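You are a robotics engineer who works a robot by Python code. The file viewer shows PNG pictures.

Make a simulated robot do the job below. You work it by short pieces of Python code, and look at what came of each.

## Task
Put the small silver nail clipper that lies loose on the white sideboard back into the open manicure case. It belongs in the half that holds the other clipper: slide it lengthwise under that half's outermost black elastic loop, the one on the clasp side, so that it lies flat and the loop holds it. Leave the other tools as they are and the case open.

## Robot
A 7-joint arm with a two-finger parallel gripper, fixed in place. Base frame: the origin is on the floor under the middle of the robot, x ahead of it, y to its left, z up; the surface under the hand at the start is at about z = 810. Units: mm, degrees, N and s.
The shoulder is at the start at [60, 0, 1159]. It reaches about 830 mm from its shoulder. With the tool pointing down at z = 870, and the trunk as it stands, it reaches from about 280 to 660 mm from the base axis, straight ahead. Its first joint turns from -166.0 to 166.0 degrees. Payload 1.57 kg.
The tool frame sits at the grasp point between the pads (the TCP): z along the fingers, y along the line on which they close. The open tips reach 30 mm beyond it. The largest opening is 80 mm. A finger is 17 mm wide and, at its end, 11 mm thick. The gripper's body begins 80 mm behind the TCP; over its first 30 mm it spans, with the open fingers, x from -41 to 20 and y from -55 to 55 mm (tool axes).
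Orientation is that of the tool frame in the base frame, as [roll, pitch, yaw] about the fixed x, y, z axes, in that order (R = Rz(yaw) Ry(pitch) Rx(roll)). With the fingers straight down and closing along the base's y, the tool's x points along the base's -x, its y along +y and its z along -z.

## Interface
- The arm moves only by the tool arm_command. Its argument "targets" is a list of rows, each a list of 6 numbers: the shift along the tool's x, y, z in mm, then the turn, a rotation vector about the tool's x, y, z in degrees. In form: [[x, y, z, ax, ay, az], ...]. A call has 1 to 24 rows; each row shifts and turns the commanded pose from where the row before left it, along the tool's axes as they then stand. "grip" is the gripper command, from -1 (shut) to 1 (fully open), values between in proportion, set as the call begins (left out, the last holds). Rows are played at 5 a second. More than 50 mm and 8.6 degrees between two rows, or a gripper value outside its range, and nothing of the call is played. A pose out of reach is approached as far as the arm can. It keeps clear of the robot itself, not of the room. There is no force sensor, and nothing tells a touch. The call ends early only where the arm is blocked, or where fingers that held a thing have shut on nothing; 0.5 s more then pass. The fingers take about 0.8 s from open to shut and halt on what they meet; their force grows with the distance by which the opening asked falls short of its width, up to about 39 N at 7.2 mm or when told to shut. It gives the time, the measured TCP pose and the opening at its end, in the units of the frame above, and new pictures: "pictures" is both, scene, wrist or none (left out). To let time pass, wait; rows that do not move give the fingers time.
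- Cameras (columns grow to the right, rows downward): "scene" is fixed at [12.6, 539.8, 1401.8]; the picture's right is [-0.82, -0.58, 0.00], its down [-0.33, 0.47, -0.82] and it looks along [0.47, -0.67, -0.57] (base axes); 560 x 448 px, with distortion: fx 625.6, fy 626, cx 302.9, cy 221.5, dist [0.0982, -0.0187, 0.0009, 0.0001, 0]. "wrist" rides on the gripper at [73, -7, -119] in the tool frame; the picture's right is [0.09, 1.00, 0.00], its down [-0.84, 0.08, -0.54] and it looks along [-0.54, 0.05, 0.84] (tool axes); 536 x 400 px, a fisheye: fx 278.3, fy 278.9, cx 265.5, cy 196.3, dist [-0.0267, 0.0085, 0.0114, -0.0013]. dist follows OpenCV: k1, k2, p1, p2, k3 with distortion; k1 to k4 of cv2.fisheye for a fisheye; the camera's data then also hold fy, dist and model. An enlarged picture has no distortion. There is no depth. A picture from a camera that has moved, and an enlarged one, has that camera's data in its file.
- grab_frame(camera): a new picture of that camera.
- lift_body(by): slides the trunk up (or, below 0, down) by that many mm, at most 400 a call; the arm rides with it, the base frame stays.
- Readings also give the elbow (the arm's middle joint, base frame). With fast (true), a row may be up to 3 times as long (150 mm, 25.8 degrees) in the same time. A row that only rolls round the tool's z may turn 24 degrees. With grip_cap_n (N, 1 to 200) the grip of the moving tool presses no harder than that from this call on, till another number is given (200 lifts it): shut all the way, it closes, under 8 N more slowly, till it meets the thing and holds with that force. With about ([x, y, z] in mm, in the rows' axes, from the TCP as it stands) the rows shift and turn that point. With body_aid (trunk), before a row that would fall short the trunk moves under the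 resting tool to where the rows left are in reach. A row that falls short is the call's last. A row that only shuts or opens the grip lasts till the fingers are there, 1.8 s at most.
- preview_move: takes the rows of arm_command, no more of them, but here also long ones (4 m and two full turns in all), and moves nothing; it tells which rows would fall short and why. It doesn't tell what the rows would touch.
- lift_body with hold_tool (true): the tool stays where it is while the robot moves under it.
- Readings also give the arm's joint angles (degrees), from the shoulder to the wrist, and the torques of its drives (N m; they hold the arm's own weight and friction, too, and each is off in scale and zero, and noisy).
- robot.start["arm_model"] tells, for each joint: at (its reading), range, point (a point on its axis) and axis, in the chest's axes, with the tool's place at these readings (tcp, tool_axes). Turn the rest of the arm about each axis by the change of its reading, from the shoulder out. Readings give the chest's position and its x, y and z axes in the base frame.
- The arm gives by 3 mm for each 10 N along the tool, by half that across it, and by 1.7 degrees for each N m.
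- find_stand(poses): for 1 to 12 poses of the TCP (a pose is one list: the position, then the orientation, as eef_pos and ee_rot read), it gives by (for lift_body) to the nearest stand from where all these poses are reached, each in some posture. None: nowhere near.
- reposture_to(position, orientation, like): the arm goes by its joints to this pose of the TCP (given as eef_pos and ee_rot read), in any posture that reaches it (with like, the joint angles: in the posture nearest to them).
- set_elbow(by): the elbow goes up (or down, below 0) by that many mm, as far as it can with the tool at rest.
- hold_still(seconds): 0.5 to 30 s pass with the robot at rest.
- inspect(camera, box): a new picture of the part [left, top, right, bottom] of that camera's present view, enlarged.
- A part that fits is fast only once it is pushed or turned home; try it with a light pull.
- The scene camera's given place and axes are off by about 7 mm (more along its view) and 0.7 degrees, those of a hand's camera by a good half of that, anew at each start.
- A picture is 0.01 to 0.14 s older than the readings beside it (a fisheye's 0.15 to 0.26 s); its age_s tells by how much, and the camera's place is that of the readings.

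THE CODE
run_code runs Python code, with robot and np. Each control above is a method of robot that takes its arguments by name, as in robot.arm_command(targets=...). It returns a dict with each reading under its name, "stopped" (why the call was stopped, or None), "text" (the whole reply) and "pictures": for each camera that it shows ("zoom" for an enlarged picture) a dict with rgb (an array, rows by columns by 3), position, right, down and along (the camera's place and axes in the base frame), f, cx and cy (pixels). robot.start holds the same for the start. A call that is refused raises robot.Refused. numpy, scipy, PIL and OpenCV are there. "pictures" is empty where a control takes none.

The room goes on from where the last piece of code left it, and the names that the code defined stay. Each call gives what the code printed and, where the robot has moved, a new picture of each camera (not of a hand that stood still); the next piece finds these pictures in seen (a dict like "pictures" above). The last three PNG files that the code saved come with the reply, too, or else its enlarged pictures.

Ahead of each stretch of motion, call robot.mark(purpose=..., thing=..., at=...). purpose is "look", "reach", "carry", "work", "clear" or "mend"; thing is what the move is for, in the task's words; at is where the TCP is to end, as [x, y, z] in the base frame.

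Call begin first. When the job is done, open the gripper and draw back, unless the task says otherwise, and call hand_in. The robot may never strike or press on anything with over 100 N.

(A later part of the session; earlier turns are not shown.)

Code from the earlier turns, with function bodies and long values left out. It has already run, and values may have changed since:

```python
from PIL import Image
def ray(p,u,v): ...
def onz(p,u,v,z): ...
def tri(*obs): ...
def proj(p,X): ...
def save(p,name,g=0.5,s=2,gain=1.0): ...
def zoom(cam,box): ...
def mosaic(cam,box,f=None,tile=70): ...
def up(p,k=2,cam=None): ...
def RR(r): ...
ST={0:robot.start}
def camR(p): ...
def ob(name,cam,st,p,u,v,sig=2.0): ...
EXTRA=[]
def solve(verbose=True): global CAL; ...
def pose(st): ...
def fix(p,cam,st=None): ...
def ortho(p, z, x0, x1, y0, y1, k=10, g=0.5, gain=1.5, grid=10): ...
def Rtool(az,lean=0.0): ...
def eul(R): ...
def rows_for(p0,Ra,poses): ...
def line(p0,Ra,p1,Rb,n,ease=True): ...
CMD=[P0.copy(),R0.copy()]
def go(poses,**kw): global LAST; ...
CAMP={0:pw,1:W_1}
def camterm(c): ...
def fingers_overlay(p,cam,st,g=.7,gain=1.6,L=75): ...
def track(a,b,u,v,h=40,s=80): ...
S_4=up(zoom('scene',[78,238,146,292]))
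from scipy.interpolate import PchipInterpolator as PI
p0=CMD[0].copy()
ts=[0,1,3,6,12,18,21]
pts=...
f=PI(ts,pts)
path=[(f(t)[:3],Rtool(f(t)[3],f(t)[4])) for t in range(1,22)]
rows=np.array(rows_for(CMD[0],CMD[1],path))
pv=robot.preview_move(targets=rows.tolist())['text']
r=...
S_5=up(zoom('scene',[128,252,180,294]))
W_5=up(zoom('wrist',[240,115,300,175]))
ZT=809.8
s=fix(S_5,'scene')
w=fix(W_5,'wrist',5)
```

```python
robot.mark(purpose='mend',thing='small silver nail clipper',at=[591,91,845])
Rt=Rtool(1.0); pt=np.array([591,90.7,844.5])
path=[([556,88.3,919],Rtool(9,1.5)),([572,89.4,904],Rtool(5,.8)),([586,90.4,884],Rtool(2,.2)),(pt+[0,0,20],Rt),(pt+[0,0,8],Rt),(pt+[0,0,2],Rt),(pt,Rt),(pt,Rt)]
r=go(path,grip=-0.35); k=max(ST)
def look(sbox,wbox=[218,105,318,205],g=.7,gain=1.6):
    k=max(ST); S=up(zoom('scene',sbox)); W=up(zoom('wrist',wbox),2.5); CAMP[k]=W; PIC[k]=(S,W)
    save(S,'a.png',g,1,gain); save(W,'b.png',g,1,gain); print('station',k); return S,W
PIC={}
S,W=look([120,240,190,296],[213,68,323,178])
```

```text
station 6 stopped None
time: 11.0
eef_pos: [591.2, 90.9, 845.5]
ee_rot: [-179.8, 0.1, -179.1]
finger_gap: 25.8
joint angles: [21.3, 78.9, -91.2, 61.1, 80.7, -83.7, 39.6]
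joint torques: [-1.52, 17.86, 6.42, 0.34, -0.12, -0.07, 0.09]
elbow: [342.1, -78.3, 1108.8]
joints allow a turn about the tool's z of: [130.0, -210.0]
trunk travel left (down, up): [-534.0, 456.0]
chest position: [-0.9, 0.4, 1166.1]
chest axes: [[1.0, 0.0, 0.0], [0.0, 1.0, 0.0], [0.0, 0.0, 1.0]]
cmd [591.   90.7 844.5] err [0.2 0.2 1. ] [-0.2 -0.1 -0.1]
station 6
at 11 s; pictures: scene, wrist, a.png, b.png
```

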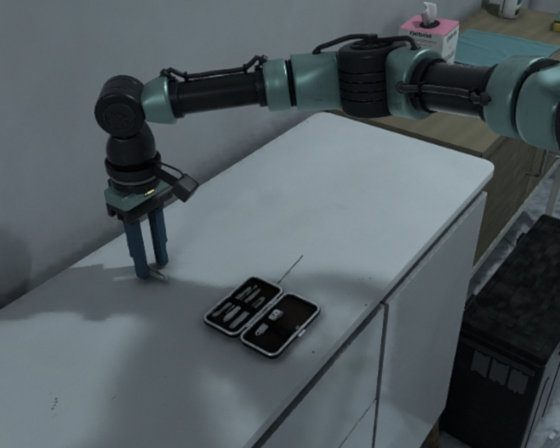

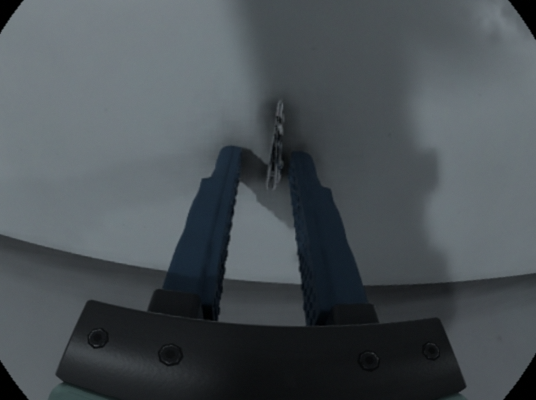

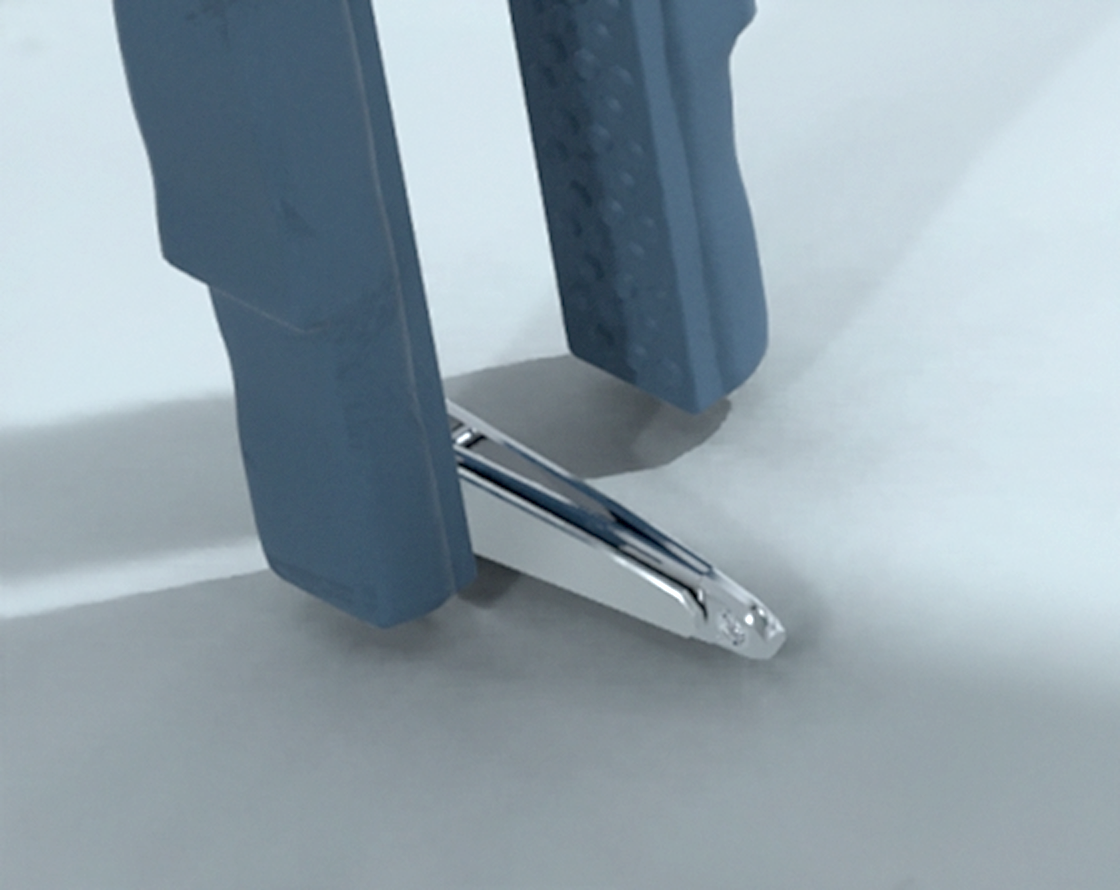

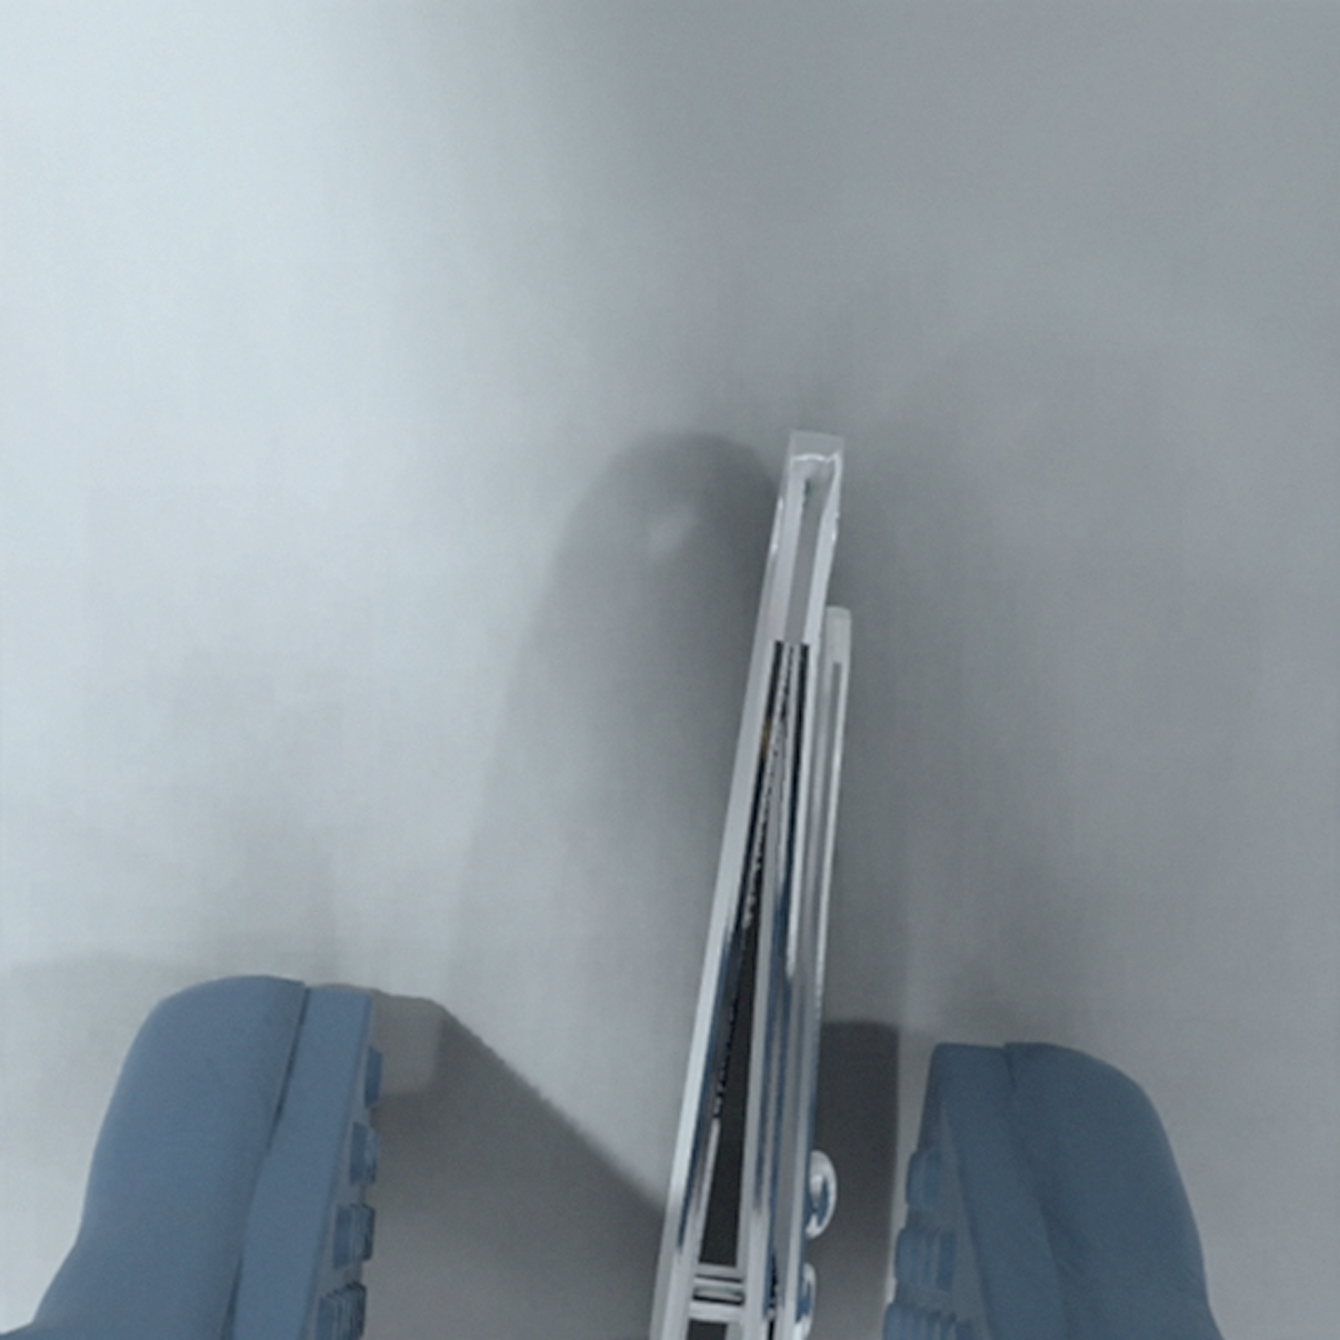

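```python
ob('F--','scene',6,S,569,353,3); ob('F+-','scene',6,S,696,415,3); ob('F++','scene',6,S,477,580,3)
ob('tip6','scene',6,S,778,642,3); ob('tip6','wrist',6,W,818,434,4)
ob('seam6','scene',6,S,707,573,3); ob('seam6','wrist',6,W,792,642,4)
p=CMD[0].copy()
robot.mark(purpose='mend',thing='small silver nail clipper',at=[591,77,849])
r=go([(p+d,Rt) for d in ([0,-4,0.2],[0,-6.5,1.8],[0,-9,3.2],[0,-12,4.2],[0,-14,4.7],[0,-14,4.7])])
S,W=look([120,240,190,296],[218,90,328,200])
```

```text
station 7 stopped None
time: 12.4
eef_pos: [591.0, 76.8, 849.2]
ee_rot: [-179.9, 0.1, -179.1]
finger_gap: 25.8
joint angles: [23.4, 79.1, -90.8, 62.6, 80.6, -84.4, 38.9]
joint torques: [-0.48, 17.16, 6.46, 0.4, -0.15, -0.01, 0.11]
elbow: [340.7, -91.1, 1109.3]
joints allow a turn about the tool's z of: [130.0, -210.0]
trunk travel left (down, up): [-541.0, 449.0]
chest position: [-0.9, 0.4, 1166.1]
chest axes: [[1.0, 0.0, 0.0], [0.0, 1.0, 0.0], [0.0, 0.0, 1.0]]
cmd [591.   76.7 849.2] err [0.  0.1 0. ] [-0.1 -0.1 -0.1]
station 7
at 12 s; pictures: scene, wrist, a.png, b.png
```

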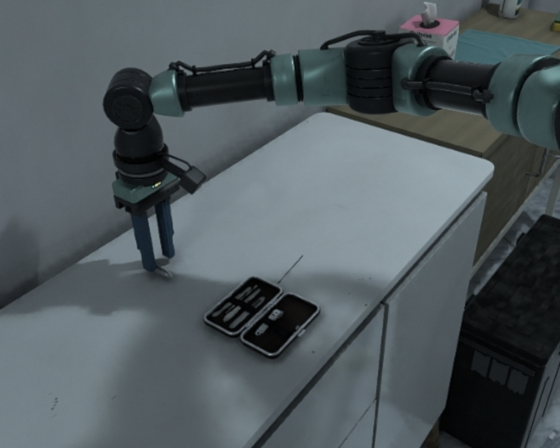

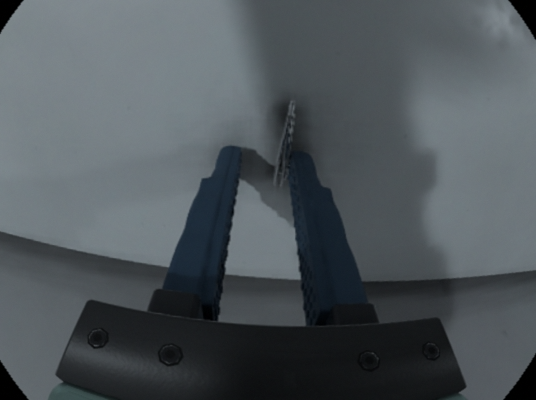

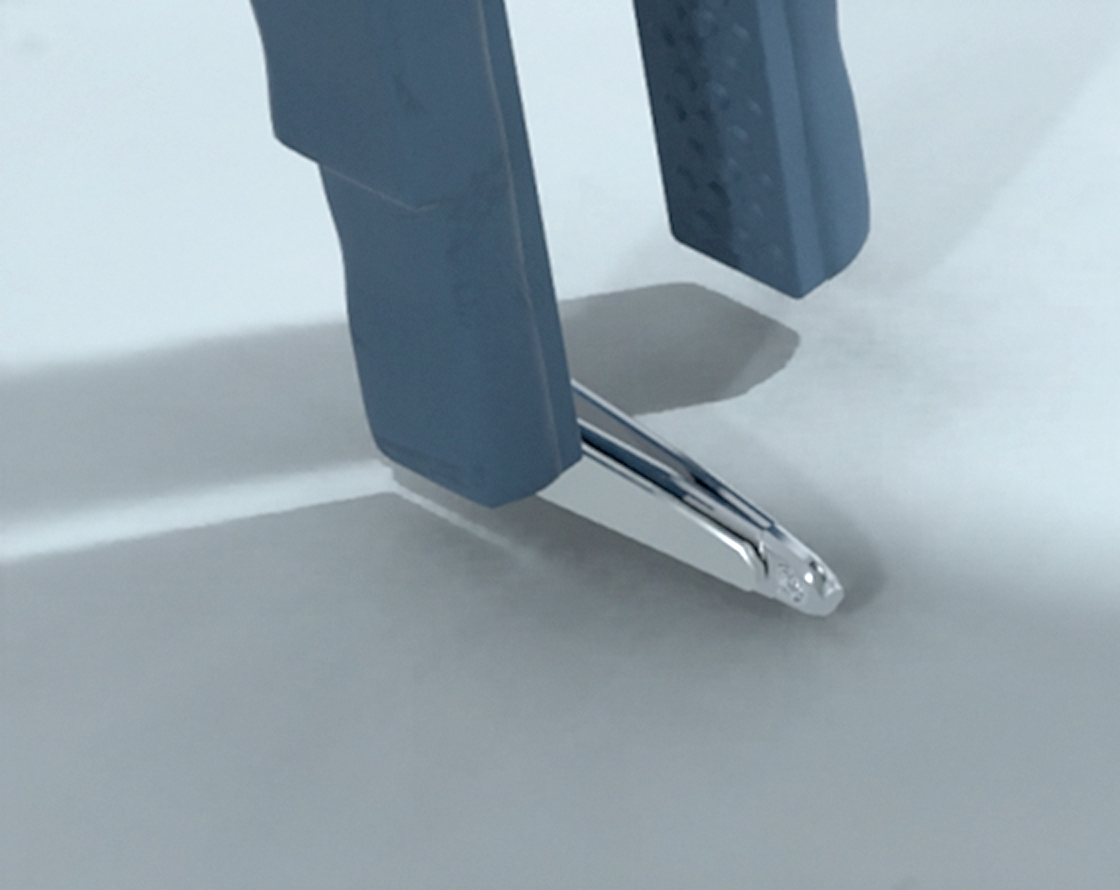

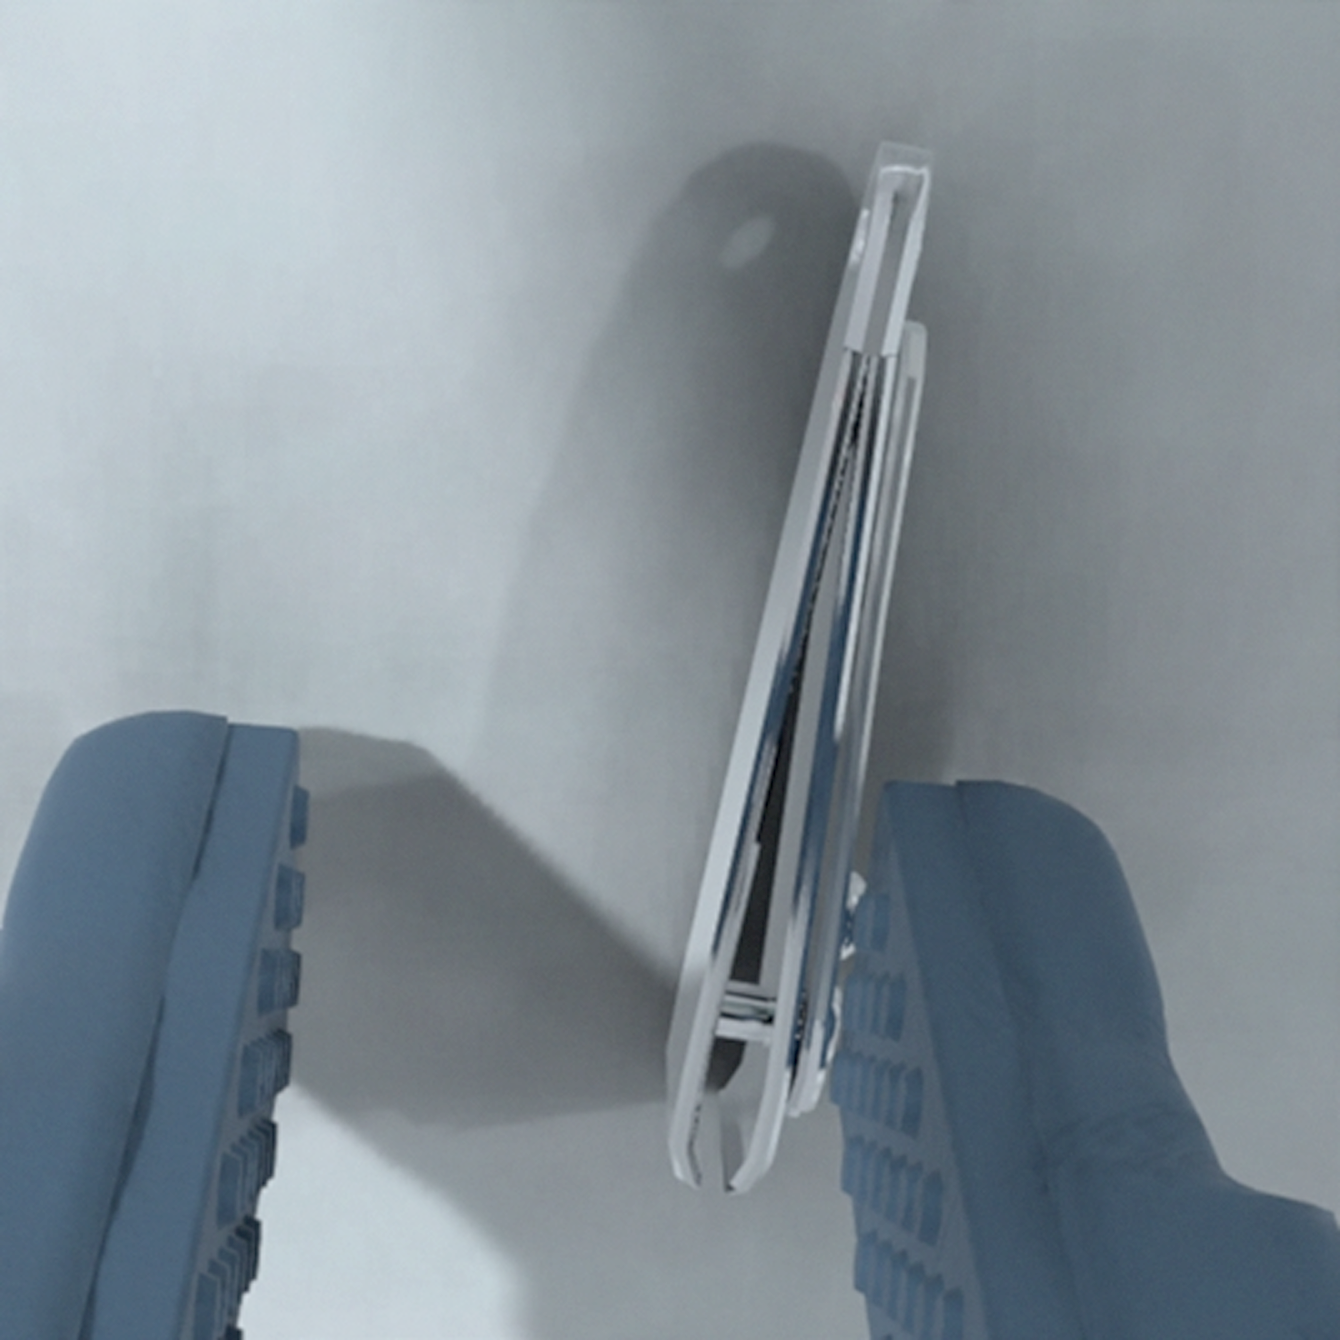

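```python
ob('F--','scene',7,S,673,237,3); ob('F+-','scene',7,S,800,300,3); ob('F++','scene',7,S,582,458,3)
ob('tip7','scene',7,S,836,602,3); ob('tip7','wrist',7,W,908,145,4)
ob('seam7','scene',7,S,768,527,3); ob('seam7','wrist',7,W,870,352,4)
ob('tip6','scene',5,S_5,872,607,4)
solve(False)
for k in (4,6,7): print(k,pose(k)[0],ST[k]['eef_pos'],np.array(eul(pose(k)[1])))
for n in ('tip6','seam6','tip7','seam7','spot','sjA','sjB'): print(n,CAL['P'][n])
Wz=up(zoom('wrist',[255,140,310,195]),2.5)
Image.fromarray(ortho(fix(Wz,'wrist',7),ZT+10.8,575,610,72,100,k=30,g=1,gain=1.9,grid=5)).save('a.png')
```

```text
4 [633.18 130.59 841.21] [633.8, 130.0, 841.4] [179.88   0.1  150.51]
6 [590.6   91.41 845.01] [591.2, 90.9, 845.5] [-179.78    0.11 -179.11]
7 [590.45  77.47 849.67] [591.0, 76.8, 849.2] [-179.9     0.12 -179.11]
tip6 [554.42  95.31 814.43]
seam6 [562.53  95.13 818.53]
tip7 [554.55  88.15 814.29]
seam7 [562.6   87.48 818.59]
spot [314.    85.13 809.79]
sjA [634.17 136.14 811.21]
sjB [628.74 126.43 810.9 ]
at 12 s; pictures: a.png
```

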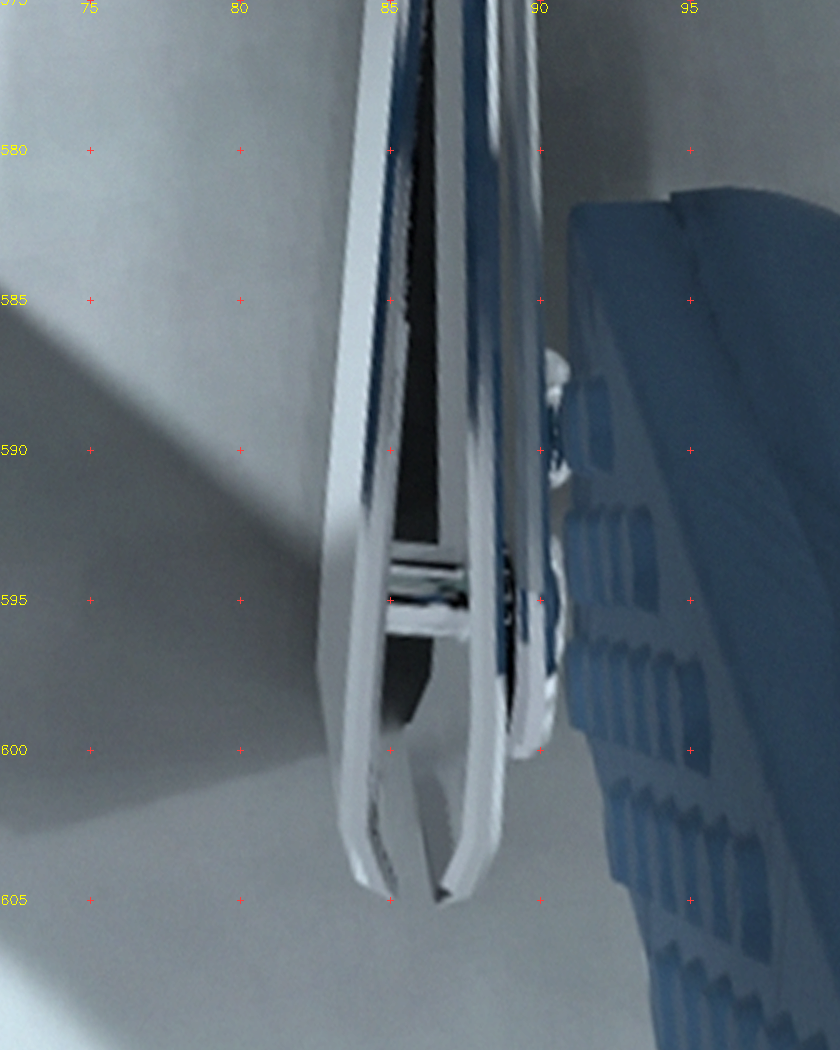

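```python
robot.mark(purpose='mend',thing='small silver nail clipper',at=[592,98,851])
Rt=Rtool(-4.0)
r=go([([591,80,852.5],Rtool(0)),([591.6,89,853],Rtool(-2.2)),([592,95.5,852.3],Rt),([592,97.3,850.9],Rt),([592,97.3,850.9],Rt)])
S,W=look([120,240,190,296],[188,90,298,200])
```

```text
station 8 stopped None
time: 13.5
eef_pos: [592.0, 99.4, 850.6]
ee_rot: [-179.7, -0.1, 175.8]
finger_gap: 25.8
joint angles: [20.1, 78.9, -89.9, 60.3, 80.2, -84.9, 44.8]
joint torques: [-1.11, 16.97, 6.01, 0.26, -0.08, 0.06, 0.03]
elbow: [347.9, -69.2, 1107.9]
joints allow a turn about the tool's z of: [130.0, -210.0]
trunk travel left (down, up): [-541.0, 449.0]
chest position: [-1.0, 0.4, 1166.1]
chest axes: [[1.0, 0.0, 0.0002], [0.0, 1.0, 0.0], [-0.0002, 0.0, 1.0]]
cmd [592.   97.3 850.9] err [ 0.   2.1 -0.3] [-0.29  0.12 -0.2 ]
station 8
at 14 s; pictures: scene, wrist, a.png, b.png
```

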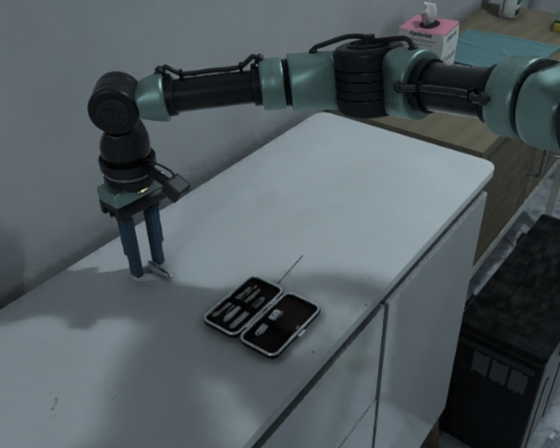

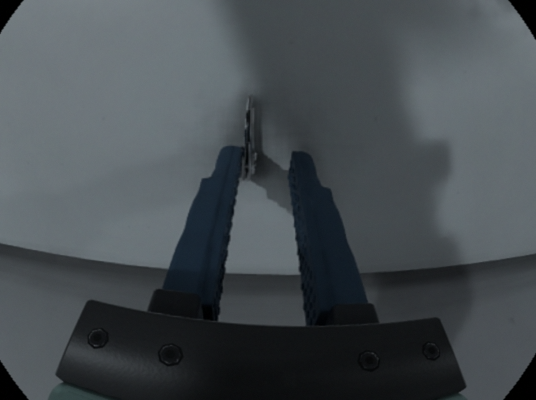

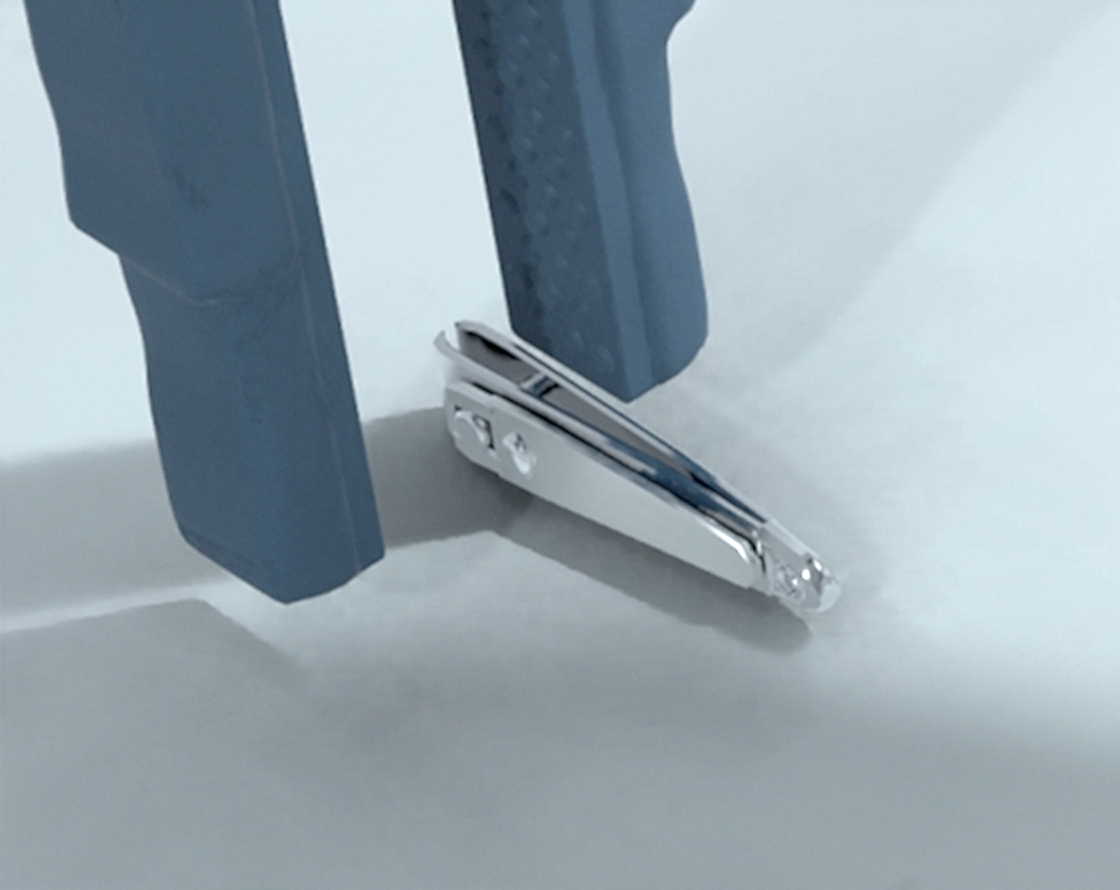

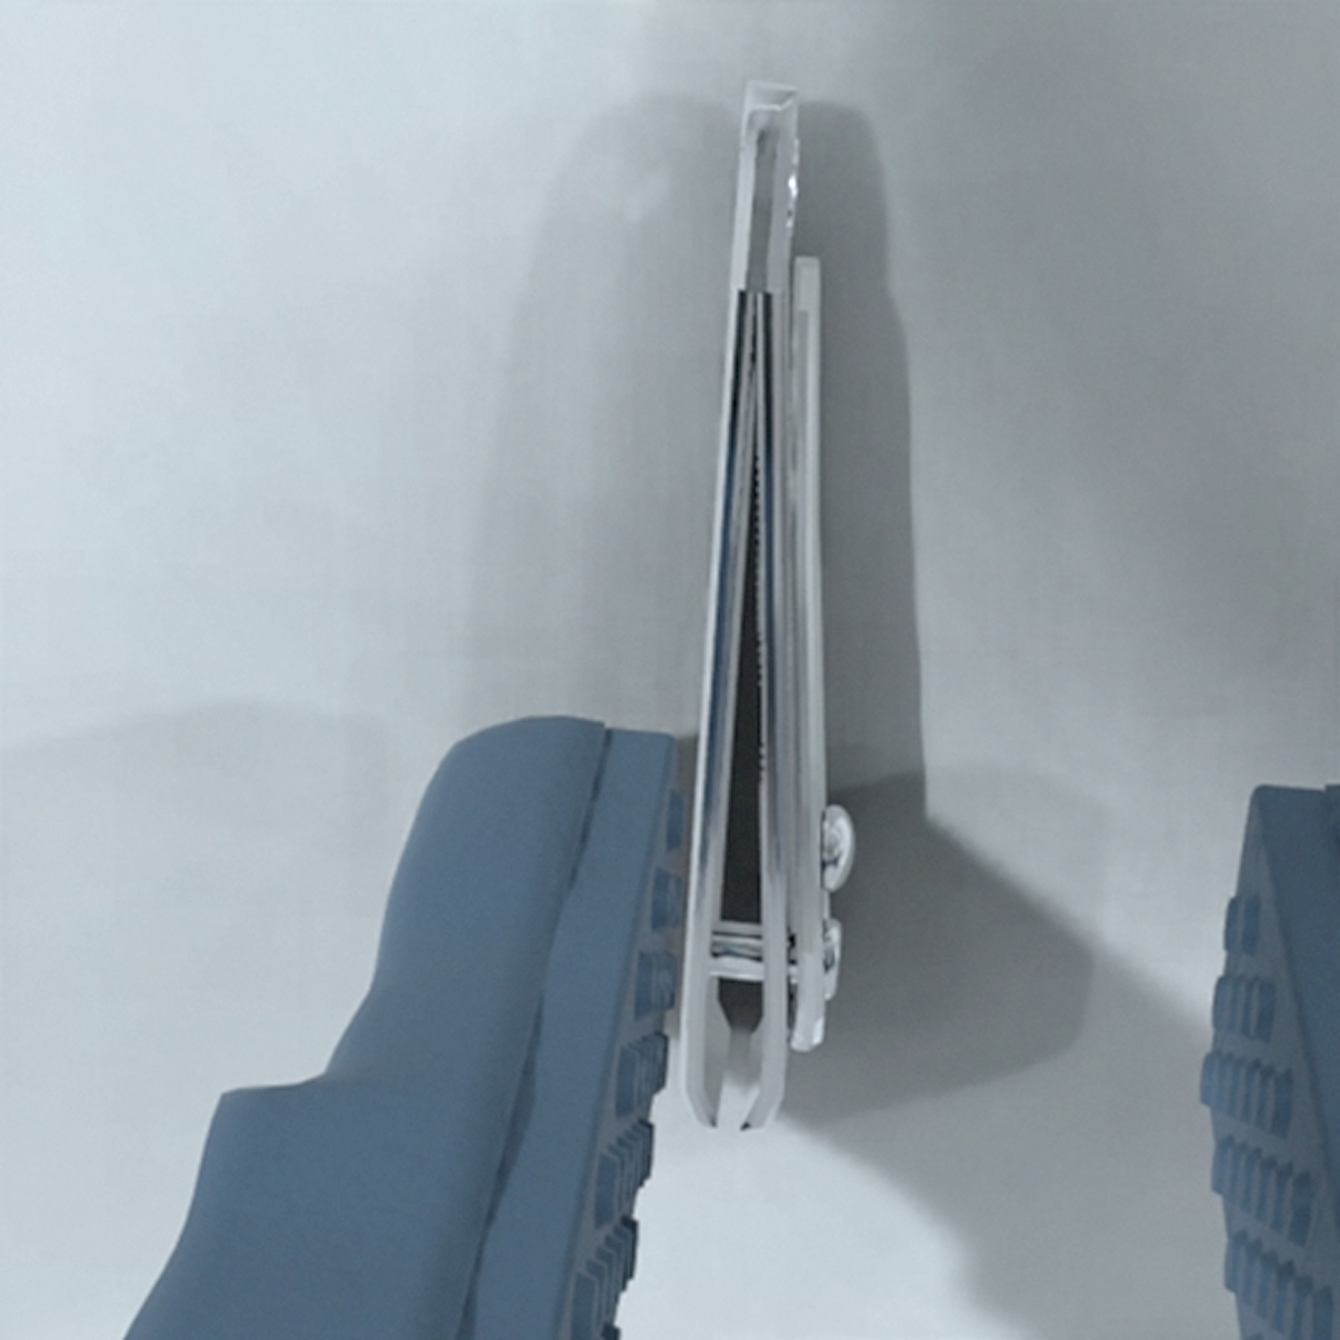

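```python
ob('F--','scene',8,S,512,332,3); ob('F+-','scene',8,S,629,403,3); ob('F++','scene',8,S,385,556,3)
ob('tip8','scene',8,S,833,598,3); ob('tip8','wrist',8,W,772,84,4)
ob('seam8','scene',8,S,767,523,3); ob('seam8','wrist',8,W,755,291,4)
ob('jaw8','scene',8,S,456,324,3); ob('jaw8','wrist',8,W,713,1127,4)
ob('jawu8','scene',8,S,443,331,3); ob('jawu8','wrist',8,W,745,1130,4)
solve(False)
for k in (6,7,8): print(k,pose(k)[0],ST[k]['eef_pos'],np.array(eul(pose(k)[1])))
for n in ('tip7','seam7','tip8','seam8','jaw8','jawu8'): print(n,CAL['P'][n])
```

```text
6 [590.58  91.49 844.93] [591.2, 90.9, 845.5] [-179.79    0.1  -179.11]
7 [590.43  77.54 849.6 ] [591.0, 76.8, 849.2] [-179.9     0.12 -179.11]
8 [591.59  98.14 851.41] [592.0, 99.4, 850.6] [-179.7    -0.09  175.81]
tip7 [554.46  88.22 814.22]
seam7 [562.53  87.55 818.51]
tip8 [553.99  89.2  815.57]
seam8 [561.82  88.64 820.11]
jaw8 [603.64  85.96 821.7 ]
jawu8 [603.58  87.61 822.  ]
at 14 s; pictures: none, as the robot has not moved
```

```python
S7,W7=PIC[7]; S8,W8=PIC[8]
print(track(S7,S8,790,580,45,20),track(S7,S8,720,520,40,20),track(S7,S8,640,470,40,20))
a=np.concatenate([S7['rgb'][380:650,540:880],S8['rgb'][380:650,540:880]],1); save(a,'a.png',.8,2,1.8)
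```

```text
(787, 577, 0.79) (717, 516, 0.71) (660, 481, 0.71)
at 14 s; pictures: a.png
```

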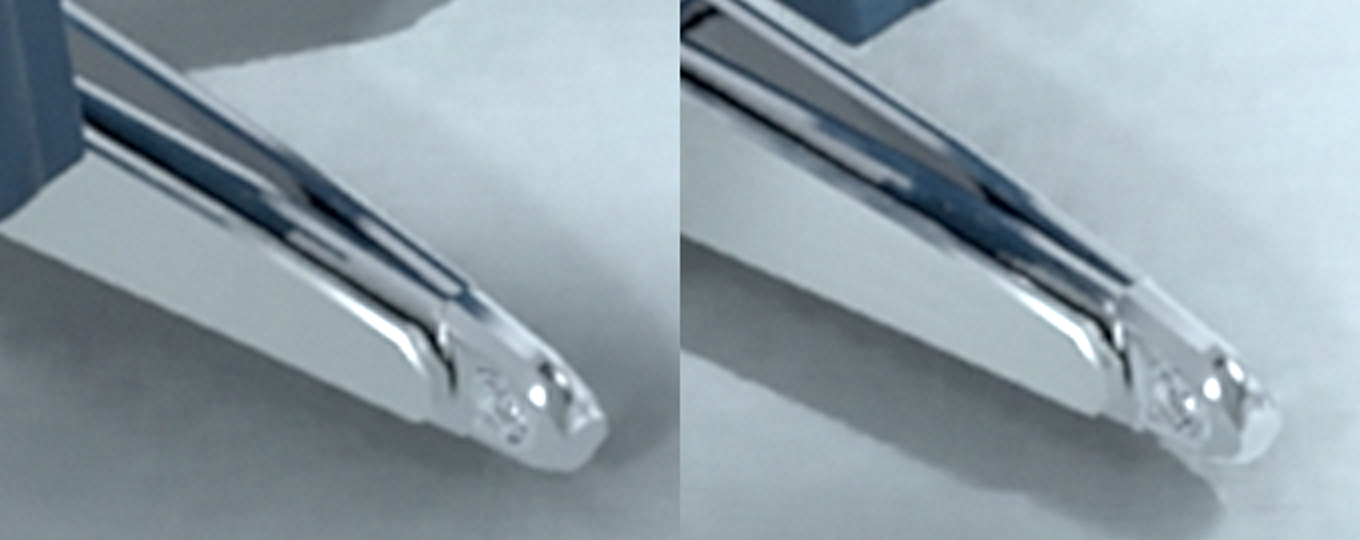

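```python
EXTRA.append(lambda c:[(c['P'][a][2]-c['P'][b][2])/0.1 for a,b in(('tip8','tip7'),('seam8','seam7'),('tip6','tip7'),('seam6','seam7'))])
p=CMD[0].copy()
r=go([(p+[0,0,1.6],Rt),(p+[0,1.2,1.3],Rt),(p+[0,1.2,1.3],Rt)])
S,W=look([120,240,190,296],[188,90,298,200])
print(track(S8,S,629,403,25,30),track(S8,S,385,556,30,30),track(S8,S,790,580,40,20),track(W8,W,735,1100,40,60),track(W8,W,755,291,40,60))
```

```text
station 9 stopped None
time: 14.2
eef_pos: [591.6, 99.5, 851.8]
ee_rot: [-179.8, -0.2, 175.9]
finger_gap: 25.8
joint angles: [20.2, 79.0, -89.8, 60.7, 80.2, -85.0, 45.1]
joint torques: [-0.79, 17.11, 6.39, -0.12, -0.17, -0.02, 0.1]
elbow: [347.9, -69.2, 1107.9]
joints allow a turn about the tool's z of: [130.0, -210.0]
trunk travel left (down, up): [-541.0, 449.0]
chest position: [-0.9, 0.4, 1166.1]
chest axes: [[1.0, 0.0, 0.0], [0.0, 1.0, 0.0], [0.0, 0.0, 1.0]]
cmd [592.   98.5 852.2] err [-0.4  1.  -0.4] [-0.19  0.21 -0.1 ]
station 9
(625, 402, 0.99) (378, 558, 0.95) (790, 584, 0.96) (721, 1096, 0.97) (734, 286, 0.97)
at 14 s; pictures: scene, wrist, a.png, b.png
```

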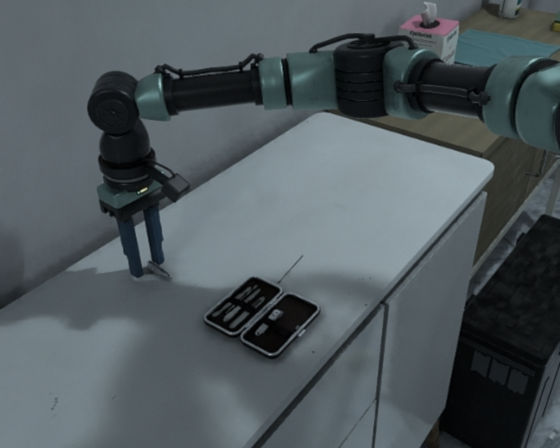

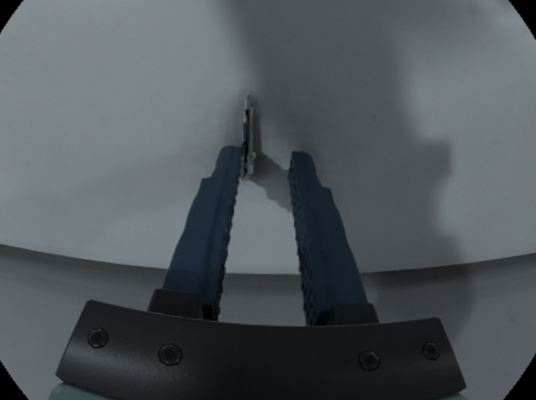

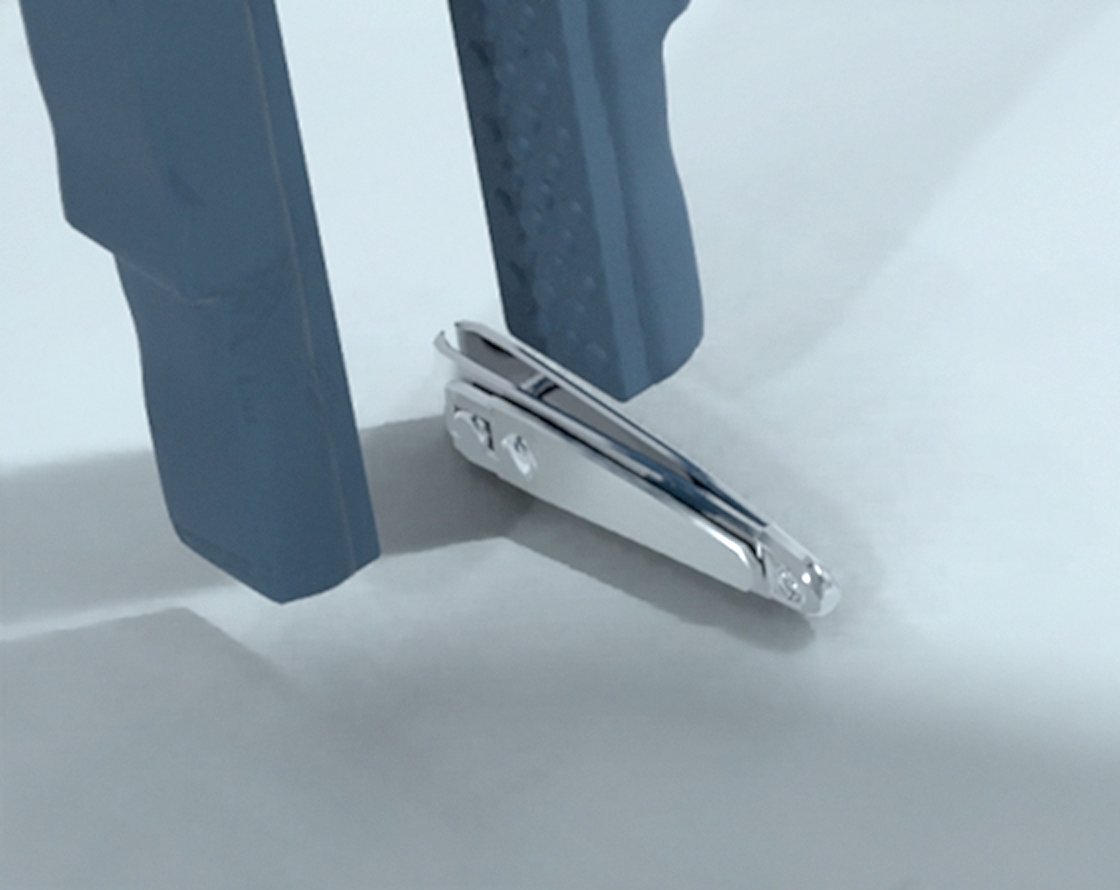

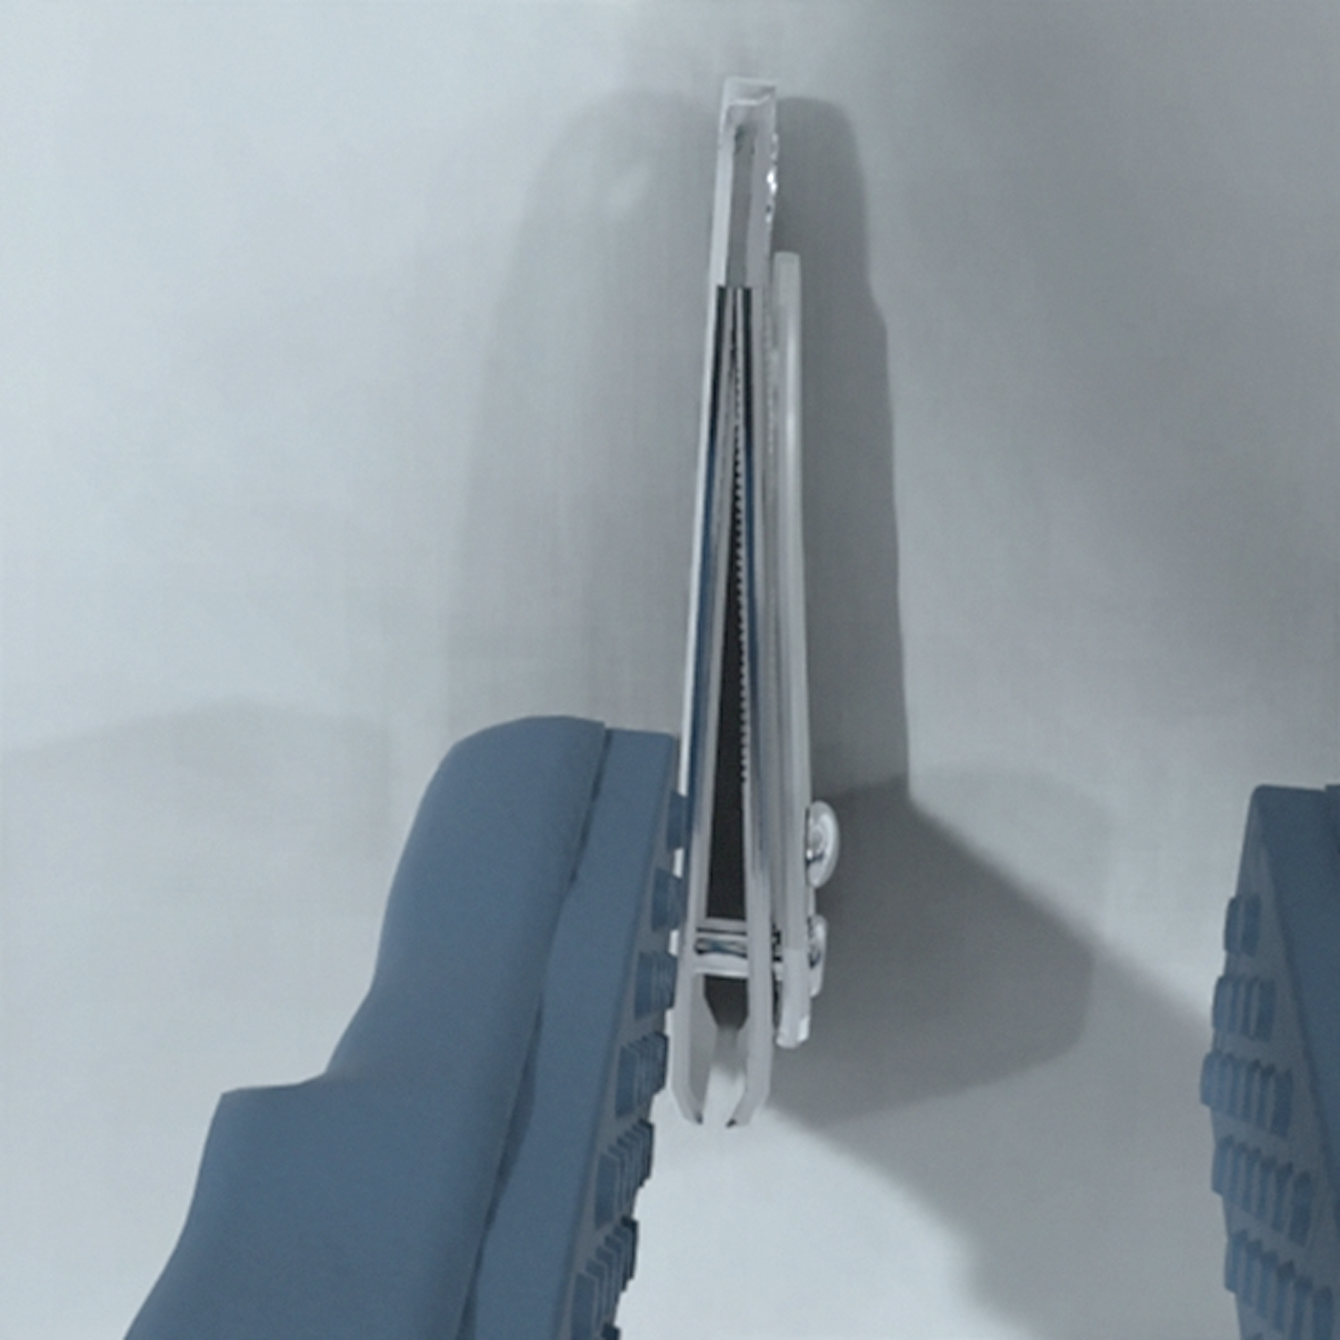

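```python
robot.mark(purpose='mend',thing='small silver nail clipper',at=[592,82,848])
ys=[(99.2,852.1),(99.2,850.5),(97.5,850.1),(95.5,849.7),(93.5,849.0),(91.5,848.0),(89,847.2),(85,847.5),(82,848),(82,848)]
r=go([([592,y,z],Rt) for y,z in ys])
S,W=look([125,238,195,294],[208,90,318,200])
```

```text
station 10 stopped None
time: 16.4
eef_pos: [592.6, 81.8, 848.2]
ee_rot: [-179.8, -0.2, 175.9]
finger_gap: 25.8
joint angles: [22.4, 78.4, -89.8, 61.5, 79.6, -84.9, 43.7]
joint torques: [-1.15, 16.97, 6.38, -0.09, -0.16, 0.07, 0.03]
elbow: [341.9, -82.1, 1103.3]
joints allow a turn about the tool's z of: [130.0, -210.0]
trunk travel left (down, up): [-541.0, 449.0]
chest position: [-0.9, 0.4, 1166.1]
chest axes: [[1.0, 0.0, 0.0], [0.0, 1.0, 0.0], [0.0, 0.0, 1.0]]
cmd [592.  82. 848.] err [ 0.6 -0.2  0.2] [-0.19  0.21 -0.1 ]
station 10
at 16 s; pictures: scene, wrist, a.png, b.png
```

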